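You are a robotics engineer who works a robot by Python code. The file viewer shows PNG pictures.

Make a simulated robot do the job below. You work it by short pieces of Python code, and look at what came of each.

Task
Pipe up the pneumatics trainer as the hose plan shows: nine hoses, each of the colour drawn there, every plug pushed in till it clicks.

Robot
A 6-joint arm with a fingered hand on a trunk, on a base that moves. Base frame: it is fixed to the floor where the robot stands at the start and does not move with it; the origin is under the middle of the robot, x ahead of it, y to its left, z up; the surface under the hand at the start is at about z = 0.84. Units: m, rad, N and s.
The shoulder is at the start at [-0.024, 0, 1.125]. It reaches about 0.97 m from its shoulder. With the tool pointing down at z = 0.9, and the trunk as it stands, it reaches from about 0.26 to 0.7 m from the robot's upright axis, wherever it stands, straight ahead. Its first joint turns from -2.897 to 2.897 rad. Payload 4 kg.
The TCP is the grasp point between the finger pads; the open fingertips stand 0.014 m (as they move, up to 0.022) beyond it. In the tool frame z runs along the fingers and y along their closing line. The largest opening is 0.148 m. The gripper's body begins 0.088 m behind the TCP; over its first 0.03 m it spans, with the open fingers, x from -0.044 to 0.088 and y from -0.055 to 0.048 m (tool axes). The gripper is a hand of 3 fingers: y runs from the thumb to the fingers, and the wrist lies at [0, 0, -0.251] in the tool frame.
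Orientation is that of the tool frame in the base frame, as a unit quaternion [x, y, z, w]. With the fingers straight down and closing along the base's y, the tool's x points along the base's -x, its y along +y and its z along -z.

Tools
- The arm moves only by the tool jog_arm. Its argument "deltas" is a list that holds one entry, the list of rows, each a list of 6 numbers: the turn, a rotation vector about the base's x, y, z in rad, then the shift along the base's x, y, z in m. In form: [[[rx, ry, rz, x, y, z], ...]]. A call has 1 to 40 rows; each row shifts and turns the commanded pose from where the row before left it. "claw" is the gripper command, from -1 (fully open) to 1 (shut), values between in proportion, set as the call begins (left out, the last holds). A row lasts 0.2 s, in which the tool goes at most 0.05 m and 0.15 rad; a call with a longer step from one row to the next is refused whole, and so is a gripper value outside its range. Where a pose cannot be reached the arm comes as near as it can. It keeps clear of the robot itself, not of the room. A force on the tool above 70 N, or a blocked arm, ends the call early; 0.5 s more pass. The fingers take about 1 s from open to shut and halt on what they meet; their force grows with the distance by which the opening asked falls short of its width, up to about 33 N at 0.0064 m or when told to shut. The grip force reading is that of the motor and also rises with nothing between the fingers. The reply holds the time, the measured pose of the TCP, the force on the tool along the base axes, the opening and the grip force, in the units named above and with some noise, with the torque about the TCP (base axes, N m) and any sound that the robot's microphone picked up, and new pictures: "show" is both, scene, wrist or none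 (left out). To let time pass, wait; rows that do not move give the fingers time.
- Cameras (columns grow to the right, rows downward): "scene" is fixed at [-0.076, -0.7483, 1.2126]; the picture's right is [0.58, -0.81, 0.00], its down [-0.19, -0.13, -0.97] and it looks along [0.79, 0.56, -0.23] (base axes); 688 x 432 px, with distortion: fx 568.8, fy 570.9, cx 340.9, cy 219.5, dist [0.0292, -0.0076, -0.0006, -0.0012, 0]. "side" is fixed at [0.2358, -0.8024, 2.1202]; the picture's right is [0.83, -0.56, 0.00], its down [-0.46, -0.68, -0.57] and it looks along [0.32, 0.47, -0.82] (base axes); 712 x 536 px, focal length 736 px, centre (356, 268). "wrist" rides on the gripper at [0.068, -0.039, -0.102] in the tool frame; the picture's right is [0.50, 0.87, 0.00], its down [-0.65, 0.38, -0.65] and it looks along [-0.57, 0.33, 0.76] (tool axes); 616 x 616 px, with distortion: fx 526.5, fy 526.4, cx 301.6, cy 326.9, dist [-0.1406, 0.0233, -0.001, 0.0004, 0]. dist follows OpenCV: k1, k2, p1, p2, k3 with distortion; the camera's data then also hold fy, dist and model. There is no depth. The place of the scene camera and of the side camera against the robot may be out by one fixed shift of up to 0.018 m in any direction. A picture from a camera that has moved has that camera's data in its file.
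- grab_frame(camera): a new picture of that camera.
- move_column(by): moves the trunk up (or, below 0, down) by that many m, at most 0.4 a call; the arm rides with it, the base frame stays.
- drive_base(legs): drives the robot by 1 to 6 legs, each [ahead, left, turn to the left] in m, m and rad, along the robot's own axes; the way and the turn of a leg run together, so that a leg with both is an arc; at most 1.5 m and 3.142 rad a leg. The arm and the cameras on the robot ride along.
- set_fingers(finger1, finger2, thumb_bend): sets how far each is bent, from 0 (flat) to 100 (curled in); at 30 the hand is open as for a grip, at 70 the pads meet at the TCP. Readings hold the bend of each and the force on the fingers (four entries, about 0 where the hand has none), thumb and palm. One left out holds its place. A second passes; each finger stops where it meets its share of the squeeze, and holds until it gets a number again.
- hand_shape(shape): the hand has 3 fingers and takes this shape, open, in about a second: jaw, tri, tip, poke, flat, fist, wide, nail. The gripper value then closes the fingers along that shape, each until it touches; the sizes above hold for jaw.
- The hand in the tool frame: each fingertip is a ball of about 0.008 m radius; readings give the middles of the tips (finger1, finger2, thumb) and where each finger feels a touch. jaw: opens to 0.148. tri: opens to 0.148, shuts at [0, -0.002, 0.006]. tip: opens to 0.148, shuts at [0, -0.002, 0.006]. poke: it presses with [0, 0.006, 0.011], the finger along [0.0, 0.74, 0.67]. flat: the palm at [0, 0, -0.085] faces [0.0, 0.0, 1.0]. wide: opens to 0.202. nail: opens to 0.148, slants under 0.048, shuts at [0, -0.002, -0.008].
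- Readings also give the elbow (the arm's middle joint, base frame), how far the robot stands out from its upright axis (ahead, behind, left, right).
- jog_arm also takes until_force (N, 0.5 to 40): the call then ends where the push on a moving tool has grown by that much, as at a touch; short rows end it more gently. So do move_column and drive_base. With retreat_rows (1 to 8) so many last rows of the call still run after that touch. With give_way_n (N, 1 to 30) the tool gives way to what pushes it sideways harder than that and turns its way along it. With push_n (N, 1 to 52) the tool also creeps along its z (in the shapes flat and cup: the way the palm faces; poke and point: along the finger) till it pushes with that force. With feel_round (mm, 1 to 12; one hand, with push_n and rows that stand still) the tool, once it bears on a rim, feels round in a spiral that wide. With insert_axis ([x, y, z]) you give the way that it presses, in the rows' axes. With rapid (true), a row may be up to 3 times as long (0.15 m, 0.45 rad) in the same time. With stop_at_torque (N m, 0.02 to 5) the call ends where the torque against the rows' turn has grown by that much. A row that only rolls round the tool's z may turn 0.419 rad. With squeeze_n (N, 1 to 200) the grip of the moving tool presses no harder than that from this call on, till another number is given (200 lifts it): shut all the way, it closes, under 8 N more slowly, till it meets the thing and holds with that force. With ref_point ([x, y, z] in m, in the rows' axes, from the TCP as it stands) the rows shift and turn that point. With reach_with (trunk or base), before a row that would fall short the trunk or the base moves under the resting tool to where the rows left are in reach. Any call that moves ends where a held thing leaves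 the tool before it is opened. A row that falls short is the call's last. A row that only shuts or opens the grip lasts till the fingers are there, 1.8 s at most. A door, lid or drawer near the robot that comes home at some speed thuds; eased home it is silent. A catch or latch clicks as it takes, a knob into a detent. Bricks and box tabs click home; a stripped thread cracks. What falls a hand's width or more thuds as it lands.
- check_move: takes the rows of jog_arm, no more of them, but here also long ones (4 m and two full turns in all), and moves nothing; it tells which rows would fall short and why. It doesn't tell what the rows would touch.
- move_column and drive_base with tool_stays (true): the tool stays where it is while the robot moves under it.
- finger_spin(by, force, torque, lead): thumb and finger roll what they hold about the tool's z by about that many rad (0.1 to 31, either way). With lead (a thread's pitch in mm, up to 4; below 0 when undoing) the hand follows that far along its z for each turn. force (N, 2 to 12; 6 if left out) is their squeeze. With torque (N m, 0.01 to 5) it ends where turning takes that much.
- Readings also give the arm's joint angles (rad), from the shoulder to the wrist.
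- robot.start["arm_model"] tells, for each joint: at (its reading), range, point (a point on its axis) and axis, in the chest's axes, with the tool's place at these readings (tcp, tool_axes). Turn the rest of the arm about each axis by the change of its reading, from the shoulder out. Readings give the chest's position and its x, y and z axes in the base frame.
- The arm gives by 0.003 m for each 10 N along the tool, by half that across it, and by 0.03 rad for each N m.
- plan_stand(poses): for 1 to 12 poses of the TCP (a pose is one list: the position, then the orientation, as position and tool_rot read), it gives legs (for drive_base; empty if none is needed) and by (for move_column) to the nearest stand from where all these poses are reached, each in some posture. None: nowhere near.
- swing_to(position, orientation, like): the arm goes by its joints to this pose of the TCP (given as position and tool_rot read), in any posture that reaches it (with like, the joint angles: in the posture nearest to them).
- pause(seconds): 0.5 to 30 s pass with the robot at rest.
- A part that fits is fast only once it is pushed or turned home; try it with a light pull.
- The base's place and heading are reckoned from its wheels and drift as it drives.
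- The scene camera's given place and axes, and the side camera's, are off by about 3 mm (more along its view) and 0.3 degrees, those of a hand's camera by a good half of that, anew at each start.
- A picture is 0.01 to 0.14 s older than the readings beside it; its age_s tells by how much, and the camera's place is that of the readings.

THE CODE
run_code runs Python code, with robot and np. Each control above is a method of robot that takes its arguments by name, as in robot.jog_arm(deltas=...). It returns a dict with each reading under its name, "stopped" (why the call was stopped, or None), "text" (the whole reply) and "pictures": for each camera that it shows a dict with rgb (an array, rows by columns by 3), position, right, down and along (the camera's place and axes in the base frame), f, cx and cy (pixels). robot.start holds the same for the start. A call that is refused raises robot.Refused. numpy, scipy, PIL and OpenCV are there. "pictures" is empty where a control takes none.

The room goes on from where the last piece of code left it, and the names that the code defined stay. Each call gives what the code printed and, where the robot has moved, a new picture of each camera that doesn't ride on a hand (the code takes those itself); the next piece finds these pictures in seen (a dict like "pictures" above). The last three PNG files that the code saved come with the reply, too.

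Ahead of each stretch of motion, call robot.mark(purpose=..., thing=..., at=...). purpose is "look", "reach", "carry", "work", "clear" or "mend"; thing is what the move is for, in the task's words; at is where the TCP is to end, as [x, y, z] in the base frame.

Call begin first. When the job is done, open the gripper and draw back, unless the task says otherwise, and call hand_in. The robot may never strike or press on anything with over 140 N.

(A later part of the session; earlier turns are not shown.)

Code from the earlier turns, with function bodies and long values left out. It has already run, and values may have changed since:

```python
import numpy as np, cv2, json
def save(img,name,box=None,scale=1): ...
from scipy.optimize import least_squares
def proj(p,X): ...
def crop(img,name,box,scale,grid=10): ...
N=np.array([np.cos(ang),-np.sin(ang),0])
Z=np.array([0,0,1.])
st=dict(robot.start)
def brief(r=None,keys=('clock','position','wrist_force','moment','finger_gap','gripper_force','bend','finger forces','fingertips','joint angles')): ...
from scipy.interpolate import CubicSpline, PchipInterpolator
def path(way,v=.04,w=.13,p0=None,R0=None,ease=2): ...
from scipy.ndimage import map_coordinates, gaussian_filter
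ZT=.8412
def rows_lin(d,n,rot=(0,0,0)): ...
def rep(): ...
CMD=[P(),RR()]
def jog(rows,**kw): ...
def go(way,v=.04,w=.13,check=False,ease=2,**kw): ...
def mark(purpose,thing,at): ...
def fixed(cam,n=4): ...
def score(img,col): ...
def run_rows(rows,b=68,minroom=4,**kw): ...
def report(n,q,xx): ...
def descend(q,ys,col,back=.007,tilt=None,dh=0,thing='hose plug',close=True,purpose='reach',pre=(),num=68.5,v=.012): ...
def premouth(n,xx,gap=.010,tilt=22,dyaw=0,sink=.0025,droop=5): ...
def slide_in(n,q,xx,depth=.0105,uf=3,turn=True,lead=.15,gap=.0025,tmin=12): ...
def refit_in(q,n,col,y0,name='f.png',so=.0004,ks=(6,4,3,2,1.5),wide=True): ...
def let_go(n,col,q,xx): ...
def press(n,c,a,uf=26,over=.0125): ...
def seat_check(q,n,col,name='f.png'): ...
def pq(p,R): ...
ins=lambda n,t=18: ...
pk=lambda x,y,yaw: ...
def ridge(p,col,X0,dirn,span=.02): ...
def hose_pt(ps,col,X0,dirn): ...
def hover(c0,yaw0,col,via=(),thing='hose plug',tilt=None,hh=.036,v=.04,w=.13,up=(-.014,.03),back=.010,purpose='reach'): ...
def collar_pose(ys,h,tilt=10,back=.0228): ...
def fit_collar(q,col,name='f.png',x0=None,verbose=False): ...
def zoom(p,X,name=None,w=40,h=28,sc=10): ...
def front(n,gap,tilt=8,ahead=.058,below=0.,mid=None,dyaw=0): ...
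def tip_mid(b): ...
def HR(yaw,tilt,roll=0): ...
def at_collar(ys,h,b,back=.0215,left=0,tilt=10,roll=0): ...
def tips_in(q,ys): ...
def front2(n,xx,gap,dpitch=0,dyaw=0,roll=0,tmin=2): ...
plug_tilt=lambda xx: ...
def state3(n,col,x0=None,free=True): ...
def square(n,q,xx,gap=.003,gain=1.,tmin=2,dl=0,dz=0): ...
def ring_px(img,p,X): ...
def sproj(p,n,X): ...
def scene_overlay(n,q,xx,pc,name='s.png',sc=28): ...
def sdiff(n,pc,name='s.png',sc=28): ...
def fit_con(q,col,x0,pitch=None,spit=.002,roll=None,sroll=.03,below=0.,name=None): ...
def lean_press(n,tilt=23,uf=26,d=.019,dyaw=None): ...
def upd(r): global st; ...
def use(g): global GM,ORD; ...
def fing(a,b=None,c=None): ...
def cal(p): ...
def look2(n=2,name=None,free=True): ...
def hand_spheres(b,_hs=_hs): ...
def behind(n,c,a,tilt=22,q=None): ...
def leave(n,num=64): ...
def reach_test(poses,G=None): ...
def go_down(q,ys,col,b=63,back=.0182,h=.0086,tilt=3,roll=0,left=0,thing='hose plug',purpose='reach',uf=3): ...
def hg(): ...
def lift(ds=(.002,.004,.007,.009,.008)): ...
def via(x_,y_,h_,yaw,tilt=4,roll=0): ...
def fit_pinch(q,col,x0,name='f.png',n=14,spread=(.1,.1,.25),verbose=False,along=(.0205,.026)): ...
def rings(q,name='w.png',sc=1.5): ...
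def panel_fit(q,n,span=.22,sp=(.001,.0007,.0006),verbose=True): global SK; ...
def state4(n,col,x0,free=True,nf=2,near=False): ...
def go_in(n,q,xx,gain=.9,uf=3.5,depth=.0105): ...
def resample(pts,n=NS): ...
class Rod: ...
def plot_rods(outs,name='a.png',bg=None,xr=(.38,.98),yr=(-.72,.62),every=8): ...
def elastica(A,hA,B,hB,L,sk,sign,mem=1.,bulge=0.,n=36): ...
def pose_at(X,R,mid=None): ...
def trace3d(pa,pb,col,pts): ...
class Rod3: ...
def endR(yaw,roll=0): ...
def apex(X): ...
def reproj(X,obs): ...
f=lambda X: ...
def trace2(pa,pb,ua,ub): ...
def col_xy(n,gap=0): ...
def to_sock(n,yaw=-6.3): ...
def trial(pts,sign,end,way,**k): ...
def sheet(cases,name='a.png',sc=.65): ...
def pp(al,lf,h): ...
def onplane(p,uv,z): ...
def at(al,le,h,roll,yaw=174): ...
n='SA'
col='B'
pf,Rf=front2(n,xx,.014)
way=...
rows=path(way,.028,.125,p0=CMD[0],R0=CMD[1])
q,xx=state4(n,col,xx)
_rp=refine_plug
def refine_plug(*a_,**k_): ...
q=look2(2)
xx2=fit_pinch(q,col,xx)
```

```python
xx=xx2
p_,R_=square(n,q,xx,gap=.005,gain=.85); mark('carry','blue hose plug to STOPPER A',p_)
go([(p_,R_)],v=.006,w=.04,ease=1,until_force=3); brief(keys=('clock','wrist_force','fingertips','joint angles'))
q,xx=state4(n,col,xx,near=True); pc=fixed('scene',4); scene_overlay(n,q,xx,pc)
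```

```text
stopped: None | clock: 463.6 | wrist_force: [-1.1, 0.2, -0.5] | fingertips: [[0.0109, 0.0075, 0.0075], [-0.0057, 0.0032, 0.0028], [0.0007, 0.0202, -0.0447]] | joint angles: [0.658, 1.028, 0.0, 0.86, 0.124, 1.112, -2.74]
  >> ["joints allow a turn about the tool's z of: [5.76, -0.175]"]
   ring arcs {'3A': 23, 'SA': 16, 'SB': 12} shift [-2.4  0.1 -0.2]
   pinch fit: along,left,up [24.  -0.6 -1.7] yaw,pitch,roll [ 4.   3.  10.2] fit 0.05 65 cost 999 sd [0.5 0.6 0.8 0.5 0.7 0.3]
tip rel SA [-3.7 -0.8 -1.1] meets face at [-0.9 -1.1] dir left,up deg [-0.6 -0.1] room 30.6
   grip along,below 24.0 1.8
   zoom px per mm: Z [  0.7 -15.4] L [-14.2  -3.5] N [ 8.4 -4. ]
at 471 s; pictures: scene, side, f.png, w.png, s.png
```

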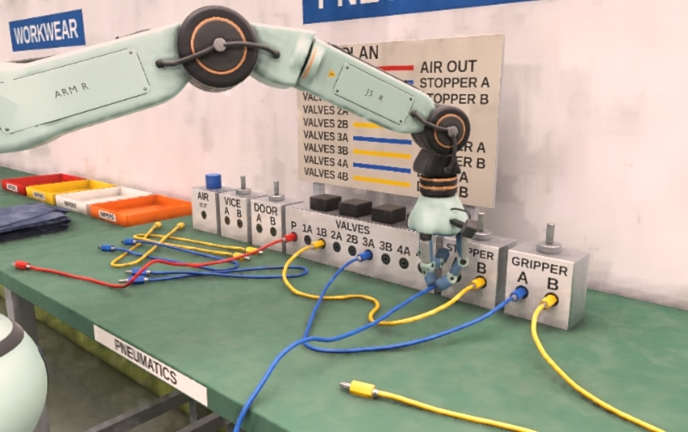

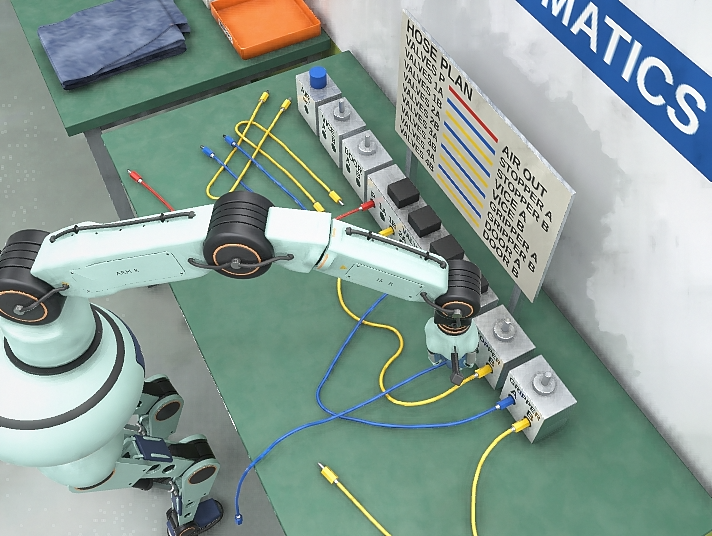

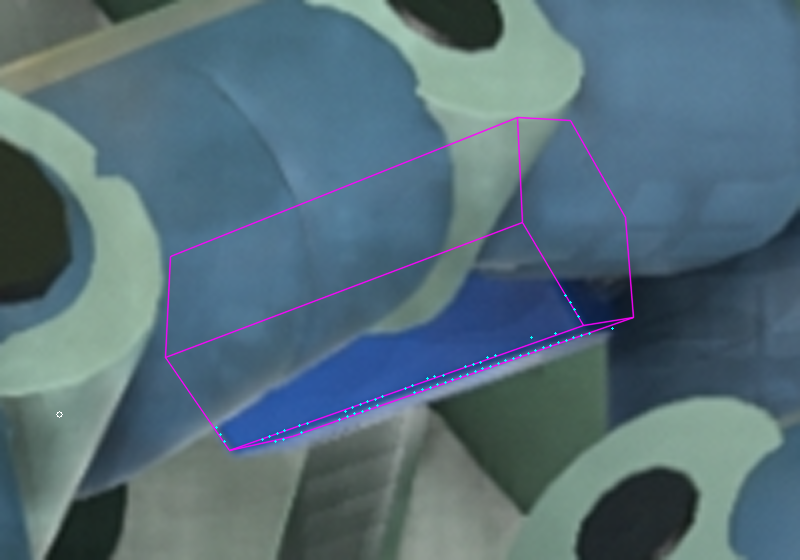

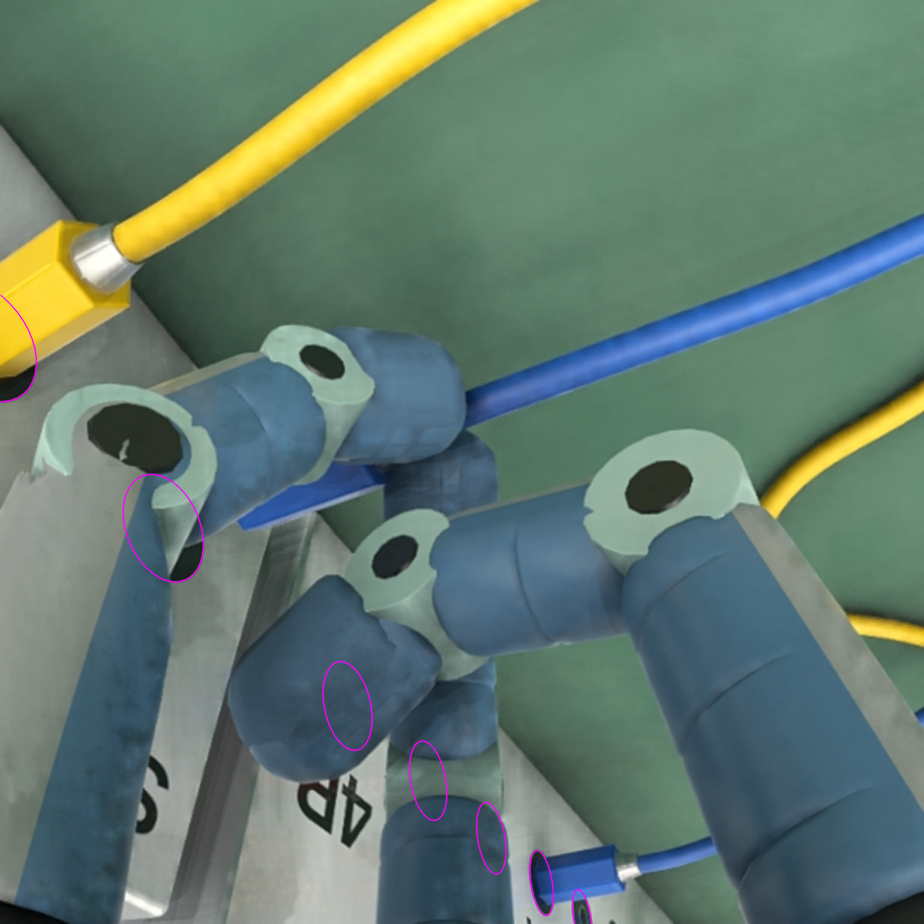

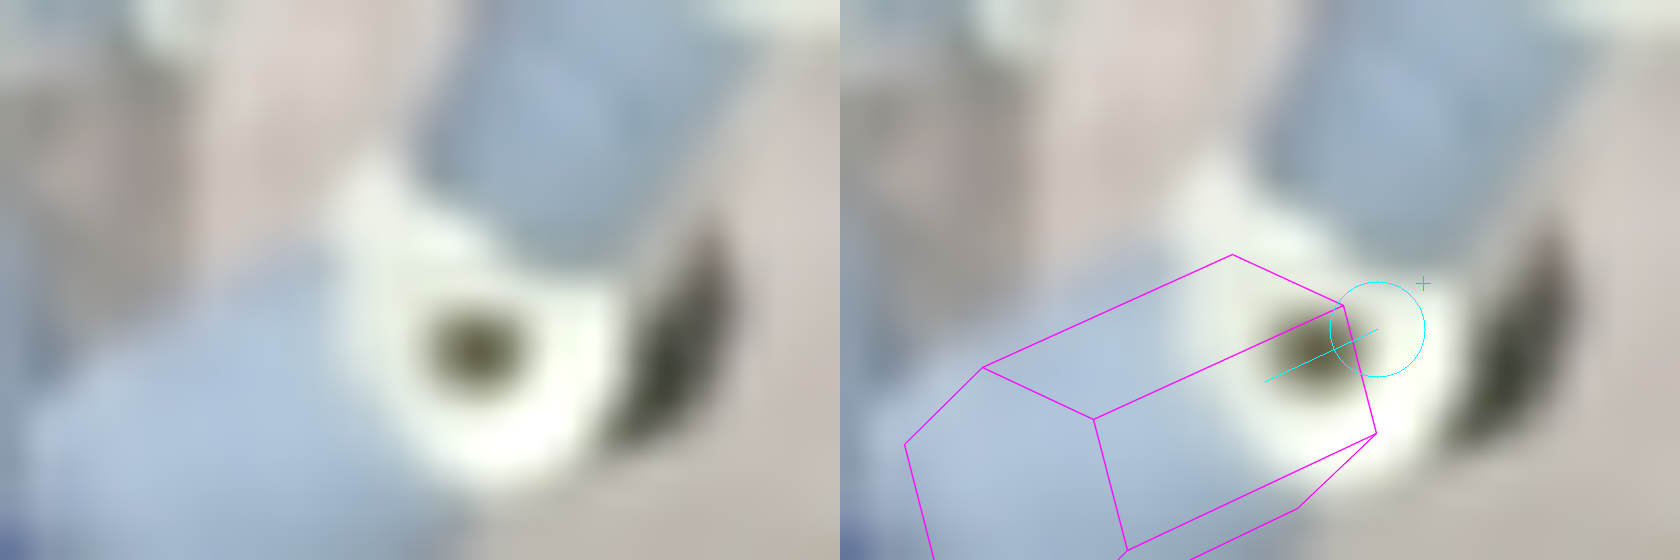

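```python
xx=(xx2*.75+xx*.25); xx[5]=xx2[5]; report(n,q,xx)
dep=go_in(n,q,xx)
```

```text
tip rel SA [-4.2 -0.7 -0.1] meets face at [-0.8 -0.1] dir left,up deg [-0.7  0.1] room 30.6
   grip along,below 23.5 0.9
stopped: stopped in row 7: the force on the tool changed by as much as was asked; the commanded pose now lies on the row's line, as far along as the tool got | clock: 473.2 | wrist_force: [0.2, -0.7, 0.4] | bend: [67.0, 72.0, 100.0] | finger forces: [0.0, 0.0, 0.0, 0.1, 0.1, 0.0] | fingertips: [[0.0112, 0.0064, 0.0073], [-0.0045, 0.0026, 0.0017], [0.0007, 0.0202, -0.0447]]
  >> ["joints allow a turn about the tool's z of: [5.585, -0.175]", "stopped in row 7: the force on the tool changed by as much as was asked; the commanded pose now lies on the row's line, as far along as the tool got"]
   tips rel [-47.2   0.9   2.6] thumb [-33.8  -1.1  52.5] F(N,L,Z) [ 0.3 -0.7  0.4]
   depth by travel 5.3
at 473 s; pictures: scene, side
```

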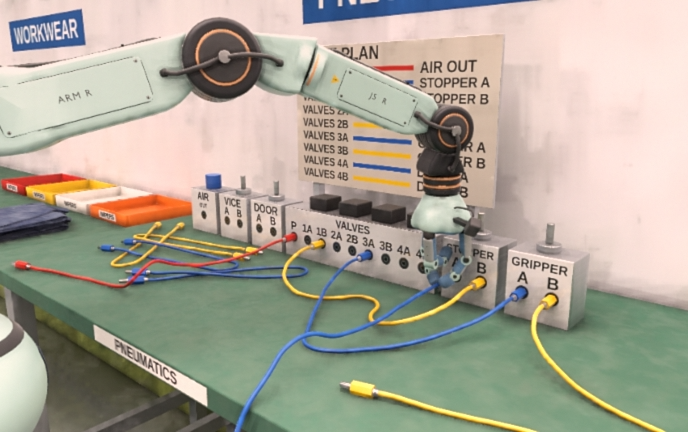

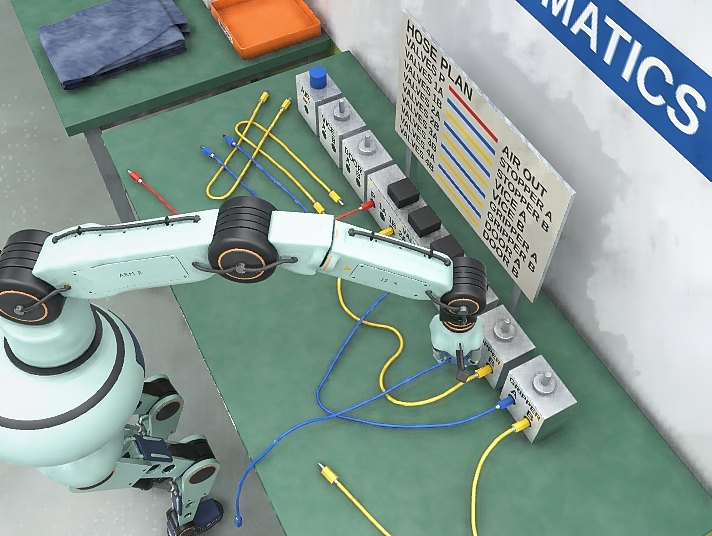

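```python
ok=lean_press(n,tilt=19,d=.023); print(ok)
q=look2(2,'w.png',free=False)
```

```text
stopped: None | clock: 476.7 | wrist_force: [-16.8, -0.5, -0.2] | bend: [69.0, 70.0, 100.0] | finger forces: [0.1, 1.9, 0.0, 0.0, 6.7, 0.1] | fingertips: [[0.0121, 0.0011, 0.0062], [-0.0027, 0.0012, -0.0015], [0.0007, 0.0202, -0.0447]]
  >> ['touch: [-, [-0.0119, 0.0056, 0.0066], [-0.0052, -0.0071, 0.0044]]', "joints allow a turn about the tool's z of: [5.934, 0.0]", 'heard: snap']
   tips rel [-35.7   1.3   3. ] thumb [-32.5  -2.   53.7] F(N,L,Z) [-16.6  -2.4  -0.2]
True
at 479 s; pictures: scene, side, w.png
```

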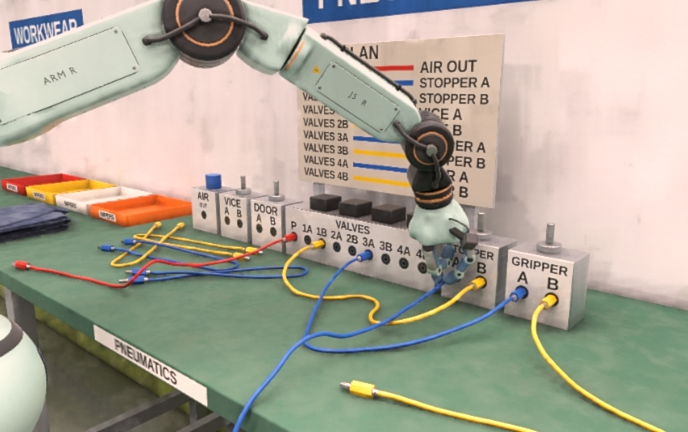

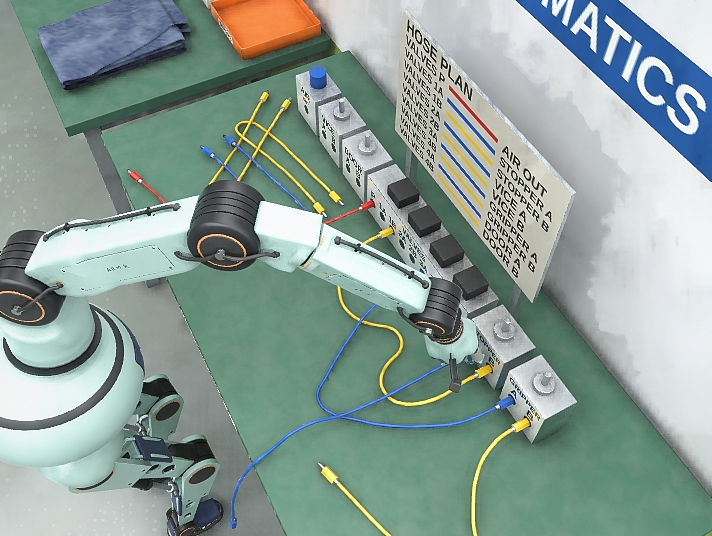

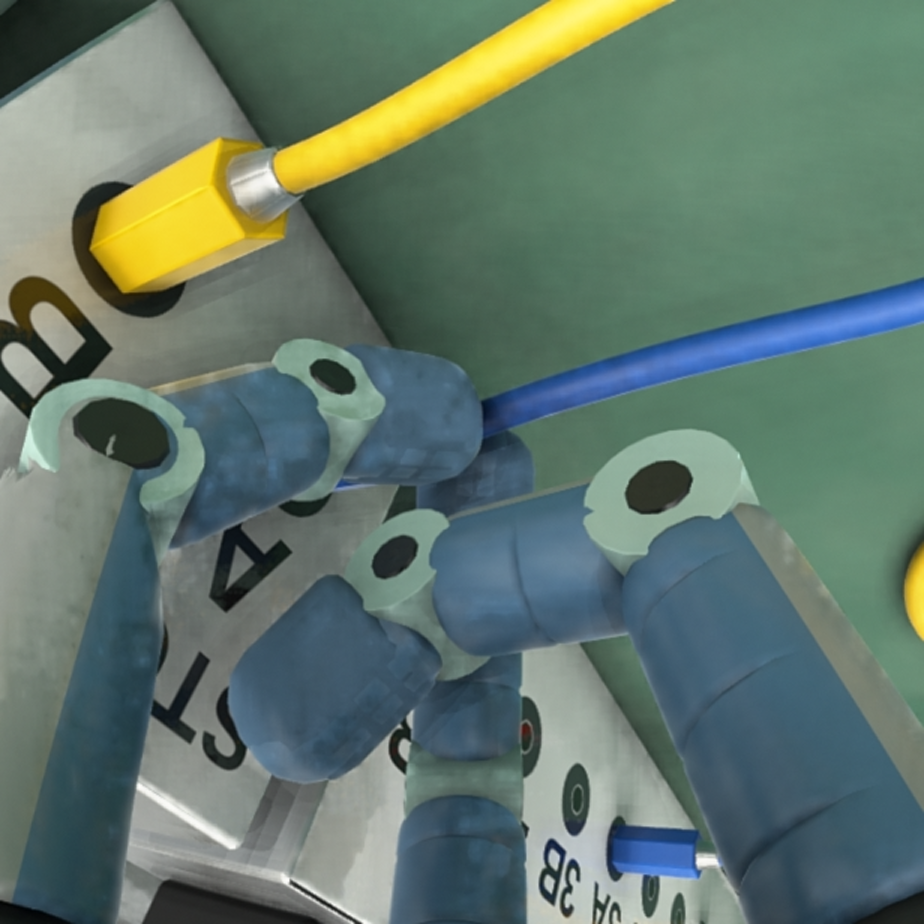

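```python
mark('clear','plug in STOPPER A',CMD[0]-N*.012)
r=jog(rows_lin(-N*.011,3)); brief(keys=('clock','wrist_force'))
fing(62,58); brief(keys=('clock','wrist_force','bend','fingertips')); rep()
q=look2(2,'w.png'); panel_fit(q,n)
try: seat_check(q,n,col)
except Exception as e: print(e)
pc=fixed('scene',4); pd=fixed('side',4)
save(np.vstack([crop(pc['rgb'],None,(215,270,455,432),4,10),crop(pd['rgb'],None,(215,350,455,536),4,10)]),'s.png')
```

```text
stopped: None | clock: 480.2 | wrist_force: [0.8, -0.7, 3.1]
  >> ["joints allow a turn about the tool's z of: [5.934, 0.0]"]
stopped: None | clock: 481.3 | wrist_force: [0.3, 0.2, -0.6] | bend: [62.0, 59.0, 100.0] | fingertips: [[0.0198, 0.0103, 0.005], [-0.0206, 0.0126, 0.0005], [0.0007, 0.0202, -0.0447]]
  >> ['mean force: [0.34, -0.29, 0.76]']
   tips rel [-29.   -2.5   5.4] thumb [-36.2  -1.3  53.1] F(N,L,Z) [ 0.3  0.2 -0.6]
   ring arcs {'3A': 23, '3B': 9, '4A': 23, 'SA': 25, 'SB': 19} shift [-2.9 -0.7  0. ]
SA ring pts 41 shift [0. 0.] DEPTH 14.78 [ 0.9  0.8 14.6] [-0.42 -0.03] fit 0.11 86
at 482 s; pictures: scene, side, w.png, f.png, s.png
```

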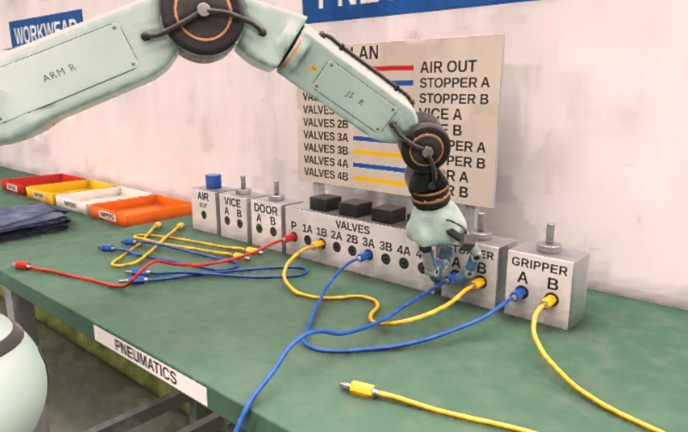

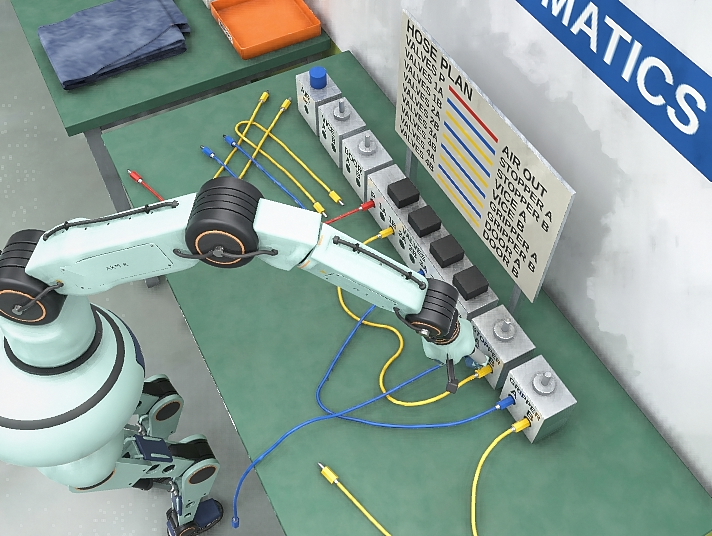

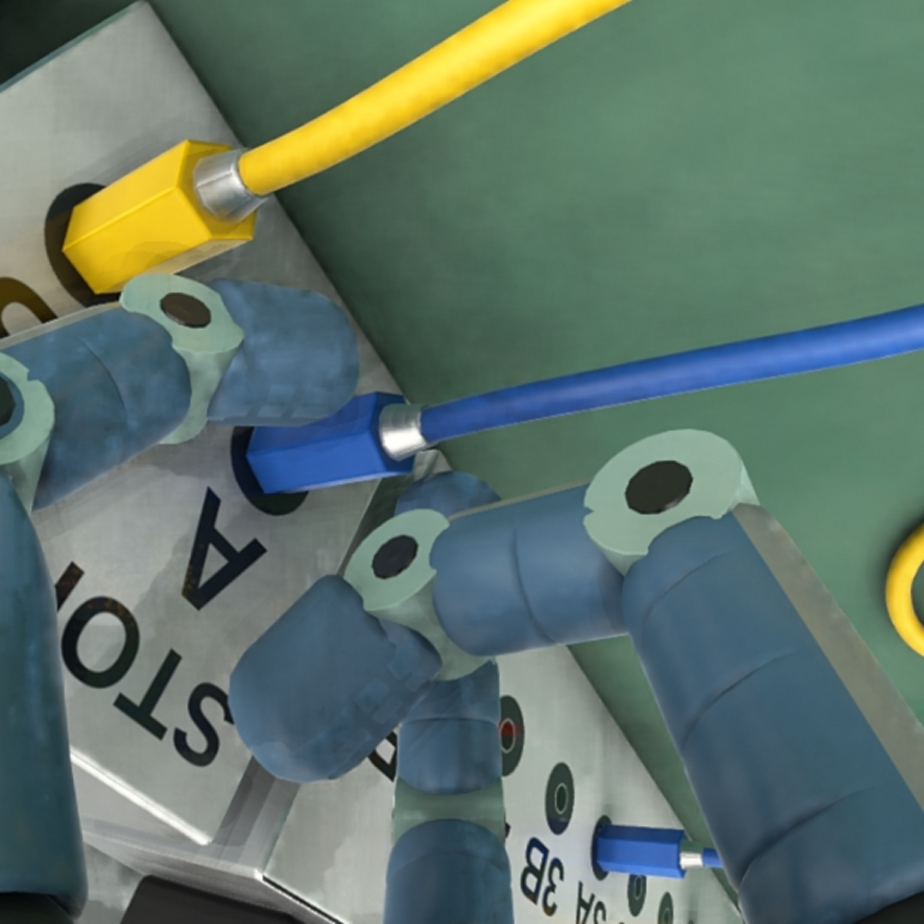

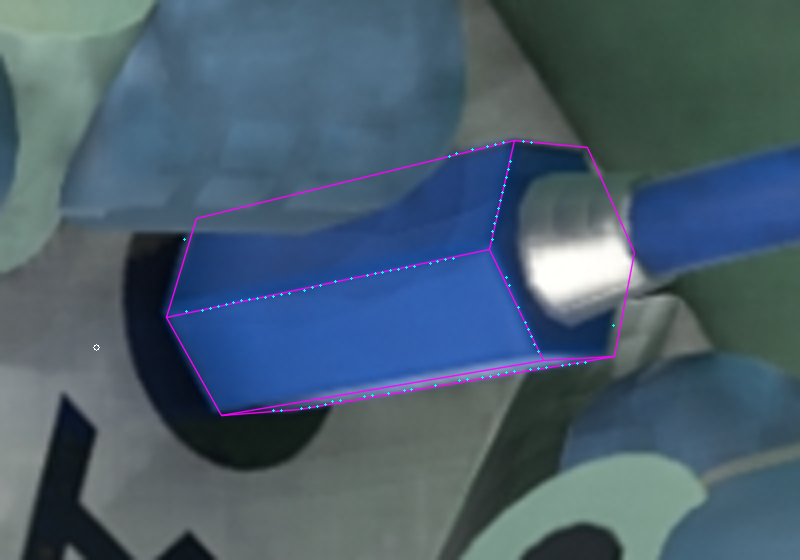

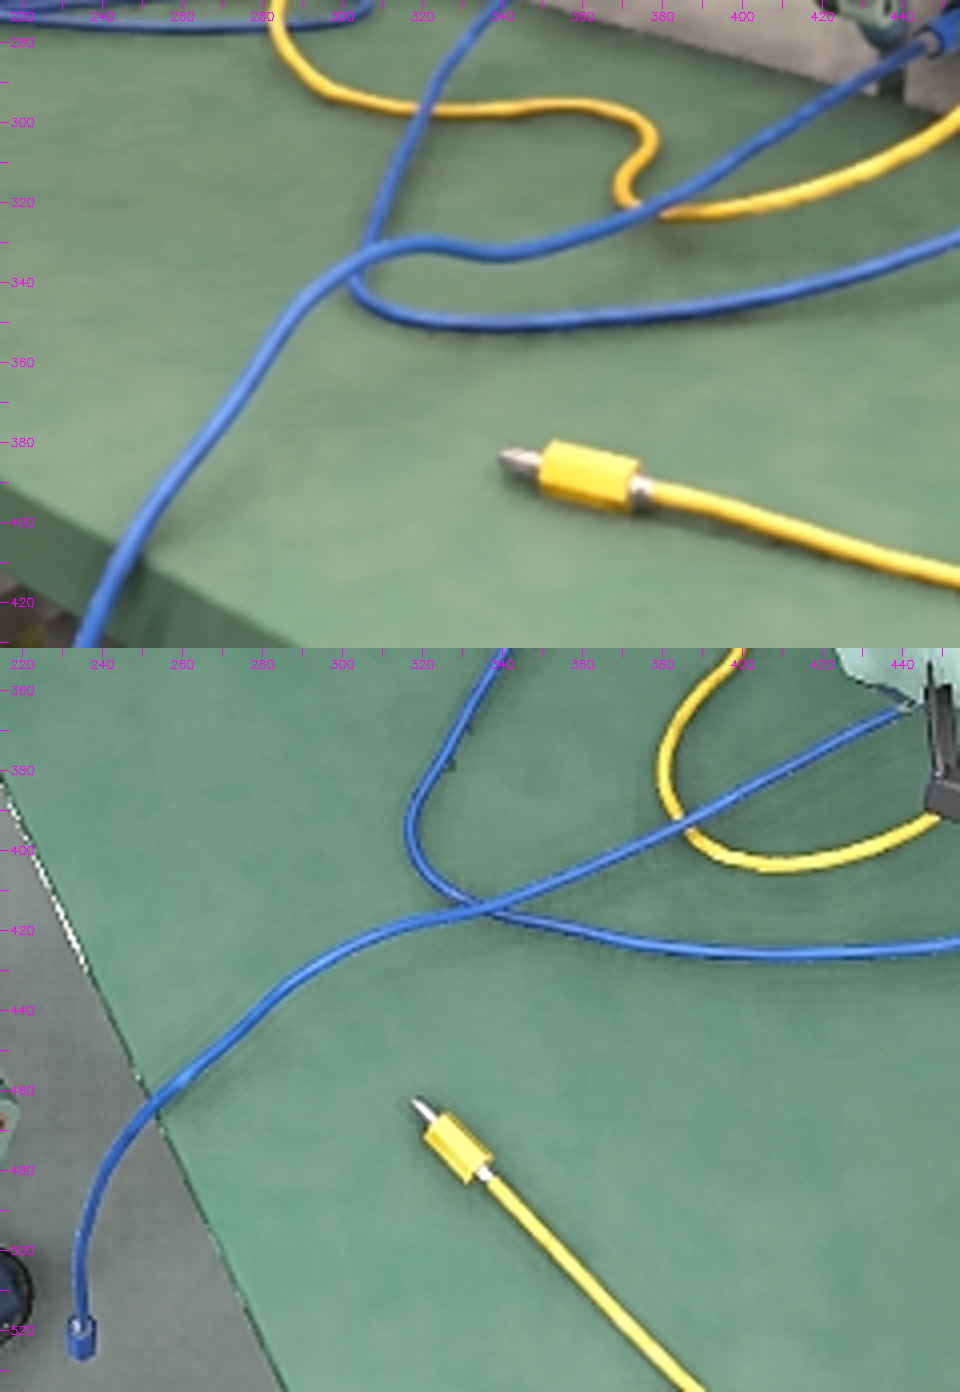

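```python
def ray(p,uv):
    o=least_squares(lambda v: proj(p,p['position']+p['along']+v[0]*p['right']+v[1]*p['down'])[0]-uv,[(uv[0]-p['cx'])/p['f'],(uv[1]-p['cy'])/p['f']]); d=p['along']+o.x[0]*p['right']+o.x[1]*p['down']; return d/np.linalg.norm(d)
def snapline(p,col,pts,n=80,w=4):
    pts=np.array(pts,float); s=np.r_[0,np.cumsum(np.linalg.norm(np.diff(pts,axis=0),axis=1))]; f=PchipInterpolator(s,pts); t=np.linspace(0,s[-1],n); U=f(t); T=f(t,1); T/=np.linalg.norm(T,axis=1,keepdims=True)
    sc=gaussian_filter(score(p['rgb'],col),.6); k=np.arange(-w,w+.01,.25); out=[]
    for u,t_ in zip(U,T):
        nn=np.array([-t_[1],t_[0]]); v=map_coordinates(sc,[u[1]+nn[1]*k,u[0]+nn[0]*k],order=1); v=np.maximum(v-.5*v.max(),0); out.append(u+nn*(v@k)/max(v.sum(),1e-9))
    return np.array(out)
def tri_curve(pd,Ud,pc,Uc,zr=(-.02,.1),step=6):
    out=[]
    for u in Ud[::step]:
        d=ray(pd,u); zs=ZT+np.arange(zr[0],zr[1],.0003); X=pd['position']+np.outer((zs-pd['position'][2])/d[2],d); uv=proj(pc,X)
        ff=np.array([np.interp(np.linspace(0,len(Uc)-1,1500),np.arange(len(Uc)),Uc[:,i]) for i in (0,1)]).T
        D=np.linalg.norm(uv[:,None]-ff[None],axis=2).min(1); i=D.argmin(); out.append(np.r_[X[i],D[i]])
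    return np.array(out)
Uc=snapline(pc,'B',[(400,307),(370,324),(340,332),(320,330),(310,331.5),(300,337),(290,345),(280,361),(270,375),(260,388),(250,402),(243,415),(237,429)])
Ud=snapline(pd,'B',[(370,400),(336,414),(320,417),(305,422),(290,432),(275,446),(260,458),(250,466),(242,477)])
C3=tri_curve(pd,Ud,pc,Uc,zr=(-.04,.08),step=4); print(np.c_[C3[:,:2],(C3[:,2]-ZT)*1e3,C3[:,3]].round(3))
d=ray(pd,(235,522)); print([(pd['position']+d*(z-pd['position'][2])/d[2]).round(3) for z in (.70,.66,.62)])
for u in ((250,455),(264,490),(230,412)): print('edge',onplane(pd,np.array(u),ZT))
```

```text
[[  0.594  -0.341  27.5     0.073]
 [  0.579  -0.339  28.4     0.077]
 [  0.564  -0.337  29.9     0.079]
 [  0.55   -0.335  31.4     0.063]
 [  0.535  -0.336  34.7     0.076]
 [  0.522  -0.329  35.9     0.073]
 [  0.507  -0.328  42.2     0.096]
 [  0.493  -0.325  48.8     0.055]
 [  0.479  -0.323  53.3     0.071]
 [  0.465  -0.322  57.5     0.095]
 [  0.453  -0.319  52.4     0.078]
 [  0.439  -0.319  52.4     0.031]
 [  0.427  -0.318  48.2     0.027]
 [  0.414  -0.318  39.5     0.017]
 [  0.402  -0.317  31.4     0.02 ]
 [  0.39   -0.317  24.2     0.018]
 [  0.377  -0.316  17.9     0.036]
 [  0.365  -0.315   9.5     0.01 ]
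 [  0.353  -0.314  -1.6     0.051]
 [  0.342  -0.315 -11.8     0.046]]
[array([ 0.287, -0.338,  0.7  ]), array([ 0.289, -0.325,  0.66 ]), array([ 0.29 , -0.312,  0.62 ])]
edge [ 0.3628 -0.2959  0.8412]
edge [ 0.3517 -0.3648  0.8412]
edge [ 0.373  -0.2028  0.8412]
at 482 s; pictures: none, as the robot has not moved
```

```python
mark('clear','plug in STOPPER A',CMD[0]-N*.05+Z*.05)
go([(CMD[0]-N*.015+Z*.02,CMD[1]),(CMD[0]-N*.06+Z*.06,HR(-15,8))],v=.03,w=.12,ease=1)
use('N')
R1=HR(0,3); p1=np.array([.432,-.3185,ZT+.095])-R1@tip_mid(63); mark('mend','hanging end of the blue hose',p1)
rows=path([(p1,R1)],.04,.145,p0=CMD[0],R0=CMD[1],ease=1); print(len(rows)); run_rows(rows,b=59,claw=.1)
upd(robot.set_fingers(thumb_bend=100)); fing(63,63,100); brief(keys=('clock','bend','fingertips'))
q=look2(3,'w.png')
```

```text
14
14 rows, least room 77.0 every row is in reach
stopped: None | clock: 486.7 | wrist_force: [0.1, 0.2, 0.7] | bend: [53.0, 53.0, 48.0] | finger forces: [0.0, 0.0, 0.0, 0.0, 0.1, 0.1] | fingertips: [[0.0366, 0.0217, 0.0018], [-0.0366, 0.0193, 0.0028], [-0.0003, -0.041, 0.003]] | joint angles: [1.066, 0.37, 0.0, 2.077, 0.281, 0.625, -1.286]
  >> ["joints allow a turn about the tool's z of: [4.189, -1.745]"]
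stopped: None | clock: 489.1 | bend: [63.0, 63.0, 100.0] | fingertips: [[0.0175, 0.0101, 0.006], [-0.0178, 0.0097, 0.0063], [-0.0007, 0.0272, -0.0395]]
  >> ['mean force: [0.1, 0.18, -0.09]']
at 489 s; pictures: scene, side, w.png
```

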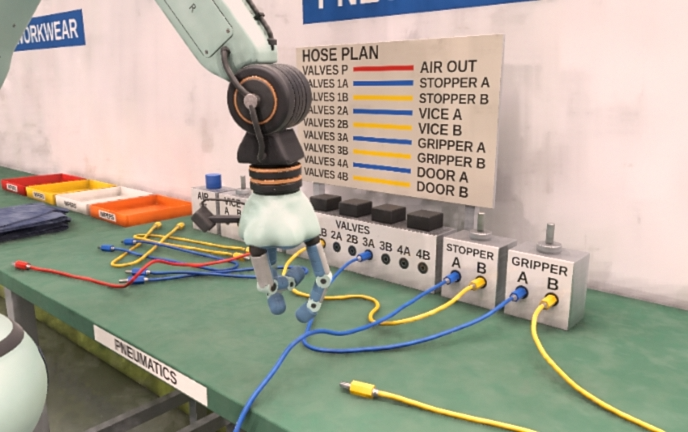

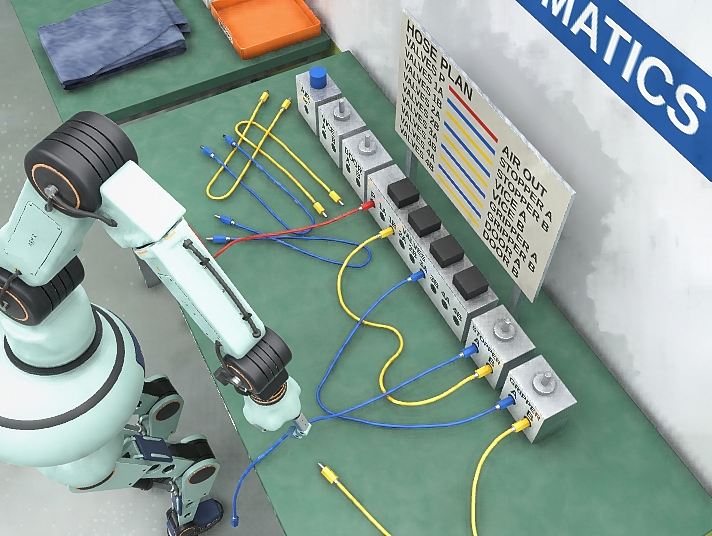

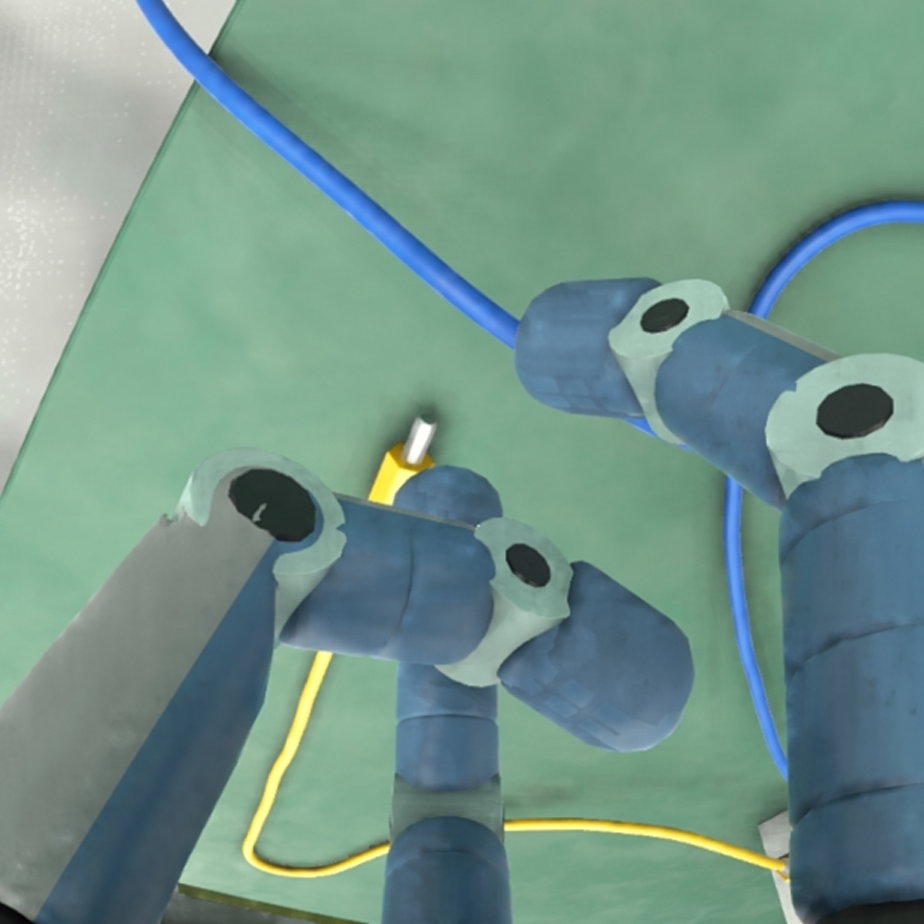

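```python
pc=fixed('scene',4); pd=fixed('side',4)
for X0 in ([.39,-.317,.024],[.402,-.317,.031],[.414,-.318,.0395],[.427,-.318,.048],[.439,-.319,.052]):
    X0=np.array(X0)+Z*ZT; dn=np.array([np.cos(.5),0,np.sin(.5)])
    X,e=hose_pt([q,pc],'B',X0,dn); X2,e2=hose_pt([q,pc,pd],'B',X0,dn); print((X-Z*ZT).round(4),(X2-Z*ZT).round(4),e2, ridge(q,'B',X,dn)[2]*((X-q['position'])@q['along'])/q['f'])
```

```text
[ 0.39   -0.3161  0.0233] [ 0.39   -0.3163  0.0231] [ 0.1  0.4 -0.5] 0.005009624135946599
[ 0.402  -0.3168  0.0303] [ 0.402  -0.317   0.0301] [ 0.1  0.2 -0.3] 0.0049998122916709185
[ 0.414  -0.3173  0.0384] [ 0.414  -0.3176  0.038 ] [ 0.1  0.3 -0.4] 0.005044307498043756
[ 0.427  -0.3177  0.047 ] [ 0.427  -0.3178  0.0469] [ 0.1  0.3 -0.3] 0.005163438719030345
[ 0.439  -0.3184  0.0514] [ 0.439  -0.3176  0.0523] [-0.5 -1.1  1.4] 0.005213614782947939
at 489 s; pictures: none, as the robot has not moved
```

```python
R1=HR(-2,3); Xh=np.array([.427,-.3177,ZT+.0452]); p1=Xh-R1@np.array([0,.0055,.0065])+(CMD[0]-q['B'])*.4
mark('mend','hanging end of the blue hose',p1)
go([(p1,R1)],v=.02,w=.1,ease=1); fing(72); brief(keys=('clock','bend','fingertips','finger forces')); print(hg())
q=look2(3,'w.png'); t=q['B']+np.array(st['fingertips'])[:2]@q['Rt'].T; print((t-Z*ZT).round(4))
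pc=fixed('scene',4); save(zoom(pc,Xh,None,45,32,10),'s.png')
```

```text
stopped: None | clock: 491.3 | bend: [69.0, 69.0, 100.0] | fingertips: [[0.0087, 0.0037, 0.0061], [-0.0104, 0.0043, 0.0061], [0.0003, 0.0298, -0.039]] | finger forces: [0.0, 0.1, 0.0, 0.0, 0.0, 0.0]
  >> ['mean force: [0.33, 0.31, 0.17]']
9.6
[[ 0.425  -0.3089  0.0459]
 [ 0.4252 -0.328   0.0459]]
at 493 s; pictures: scene, side, w.png, s.png
```

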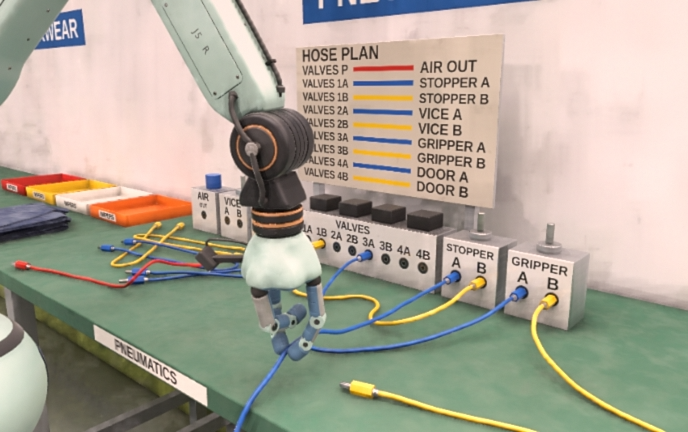

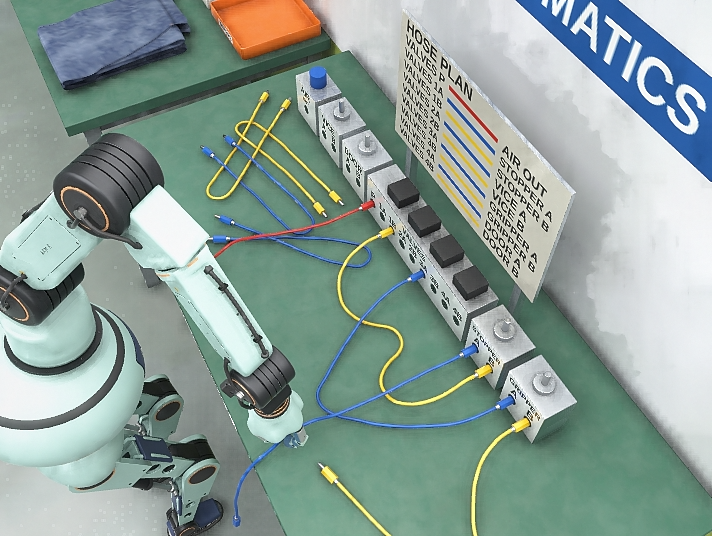

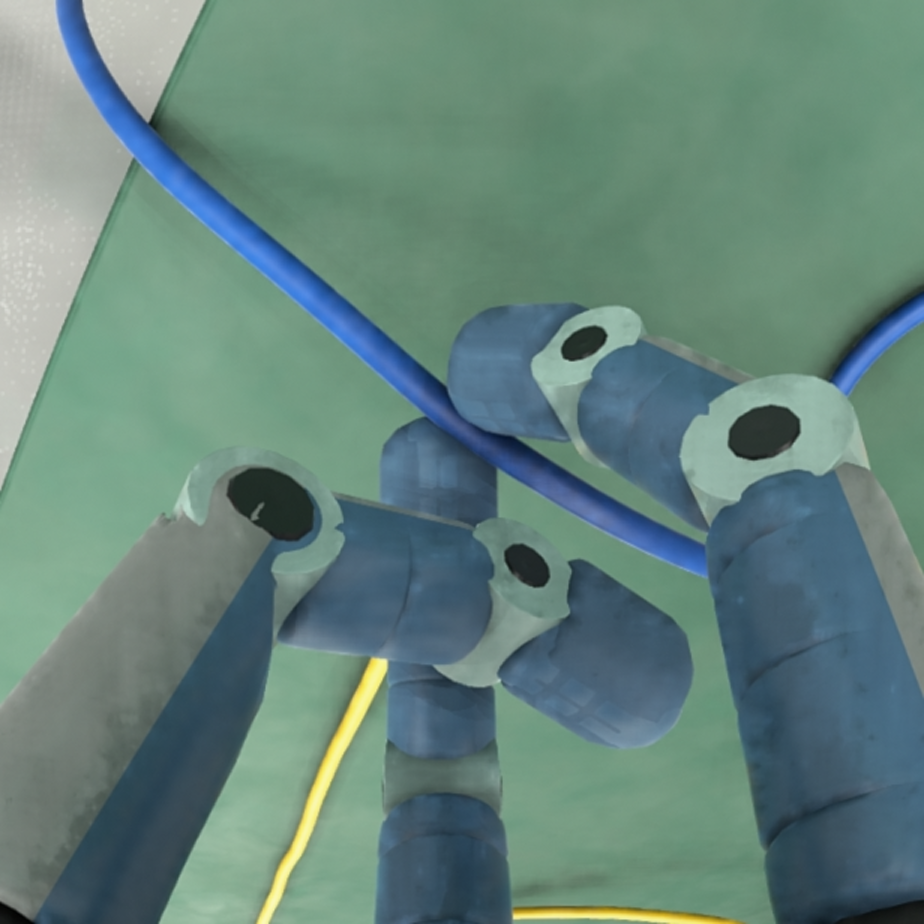

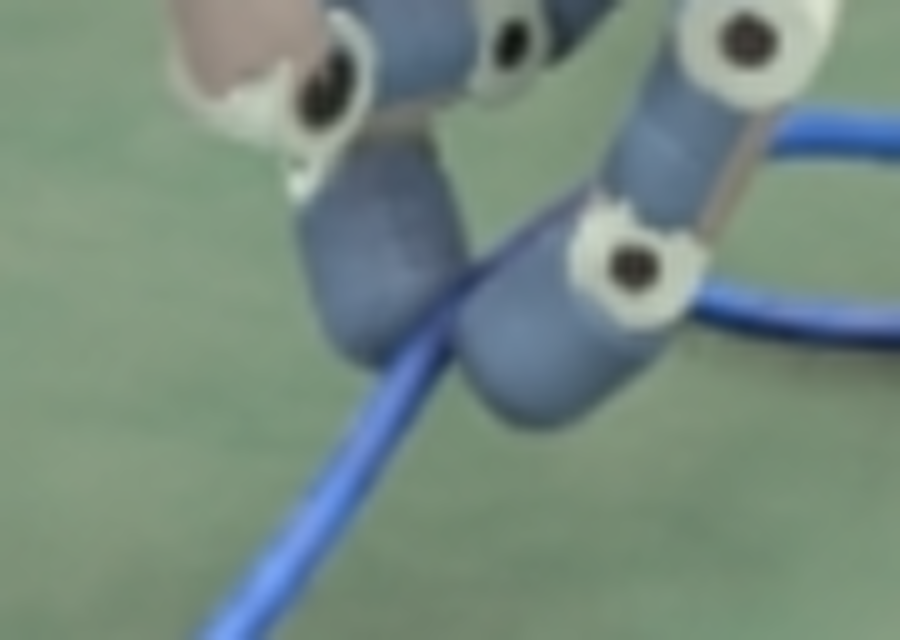

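```python
way=[via(.445,-.317,.11,-2,3),via(.49,-.315,.195,-8,0),via(.545,-.305,.255,-30,0),via(.575,-.29,.268,-55,0)]
mark('mend','hanging end of the blue hose',way[-1][0])
r=run_rows(path(way,.02,.1,p0=CMD[0],R0=CMD[1]),b=69); print(hg())
pc=fixed('scene',1); pd=fixed('side',1)
```

```text
19 rows, least room 271.6 every row is in reach
stopped: None | clock: 497.1 | wrist_force: [-0.2, 0.2, -0.7] | bend: [69.0, 69.0, 100.0] | finger forces: [0.0, 0.1, 0.0, 0.0, 0.1, 0.0] | fingertips: [[0.009, 0.0031, 0.006], [-0.0092, 0.003, 0.0058], [0.0003, 0.0278, -0.0397]] | joint angles: [0.773, 0.278, 0.0, 1.58, 0.099, 1.189, 0.154]
  >> ["joints allow a turn about the tool's z of: [2.793, -3.142]"]
9.1
at 497 s; pictures: scene, side
```

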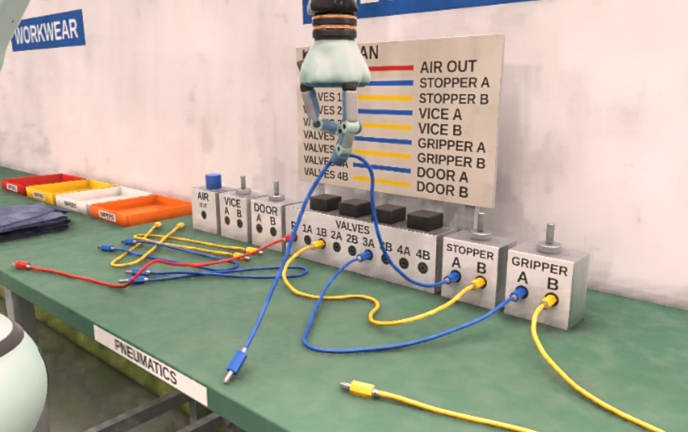

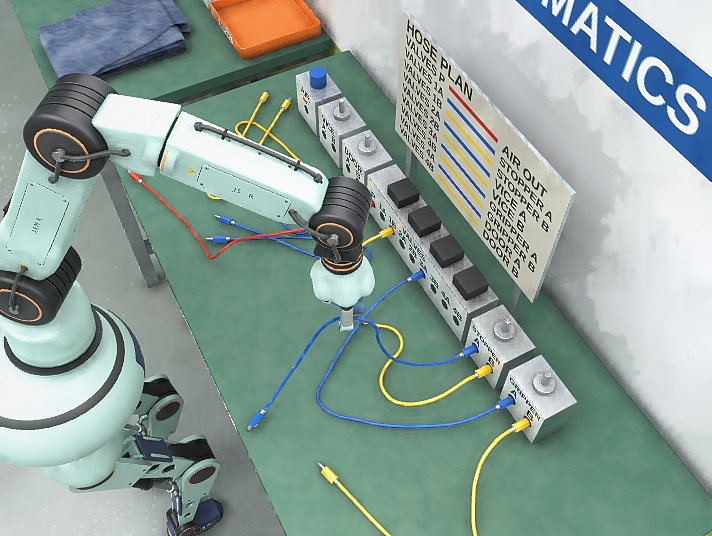

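```python
way=[via(.63,-.285,.30,-75,0),via(.665,-.275,.318,-100,0)]
mark('mend','hanging end of the blue hose',way[-1][0])
r=run_rows(path(way,.014,.08,p0=CMD[0],R0=CMD[1]),b=69); print(hg())
```

```text
13 rows, least room 161.7 every row is in reach
stopped: None | clock: 500.2 | wrist_force: [0.2, 0.3, -0.6] | bend: [69.0, 69.0, 100.0] | finger forces: [0.0, 0.0, 0.0, 0.0, 0.1, 0.1] | fingertips: [[0.009, 0.0031, 0.006], [-0.0094, 0.0034, 0.0065], [0.0003, 0.0278, -0.0397]] | joint angles: [0.646, 0.435, 0.0, 1.169, 0.077, 1.433, 1.091]
  >> ["joints allow a turn about the tool's z of: [1.92, -4.014]"]
9.2
at 500 s; pictures: scene, side
```

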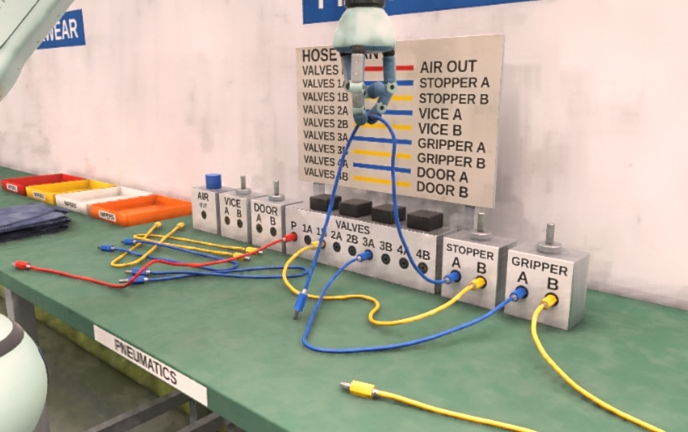

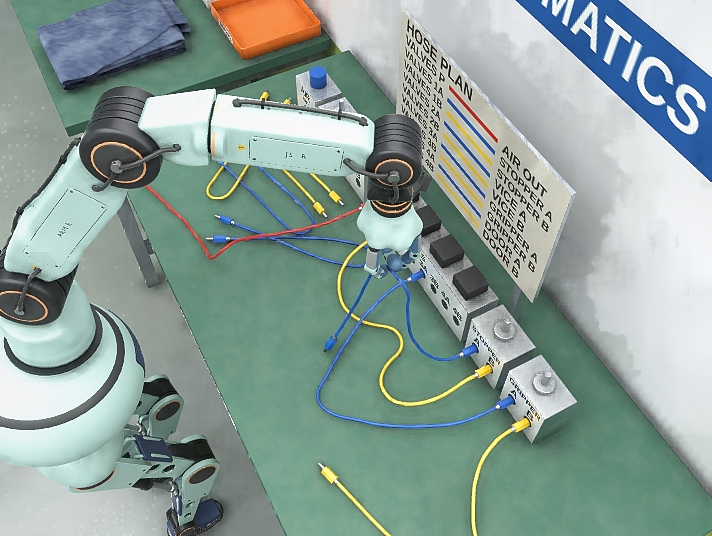

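```python
way=[via(.62,-.295,.28,-100,0),via(.575,-.315,.20,-102,0),via(.548,-.335,.115,-103,2),via(.535,-.345,.045,-103,3)]
mark('mend','hanging end of the blue hose',way[-1][0])
r=run_rows(path(way,.02,.08,p0=CMD[0],R0=CMD[1]),b=69); print(hg())
q=look2(2,'w.png')
```

```text
18 rows, least room 165.5 every row is in reach
stopped: None | clock: 504.4 | wrist_force: [-0.1, -1.0, 1.5] | bend: [69.0, 69.0, 100.0] | finger forces: [0.0, 0.1, 0.0, 0.0, 0.1, 0.0] | fingertips: [[0.009, 0.0031, 0.006], [-0.0094, 0.0034, 0.0065], [0.0003, 0.0278, -0.0397]] | joint angles: [0.843, 0.607, 0.0, 1.77, 0.096, 0.651, 0.888]
  >> ["joints allow a turn about the tool's z of: [2.094, -3.84]"]
9.2
at 504 s; pictures: scene, side, w.png
```

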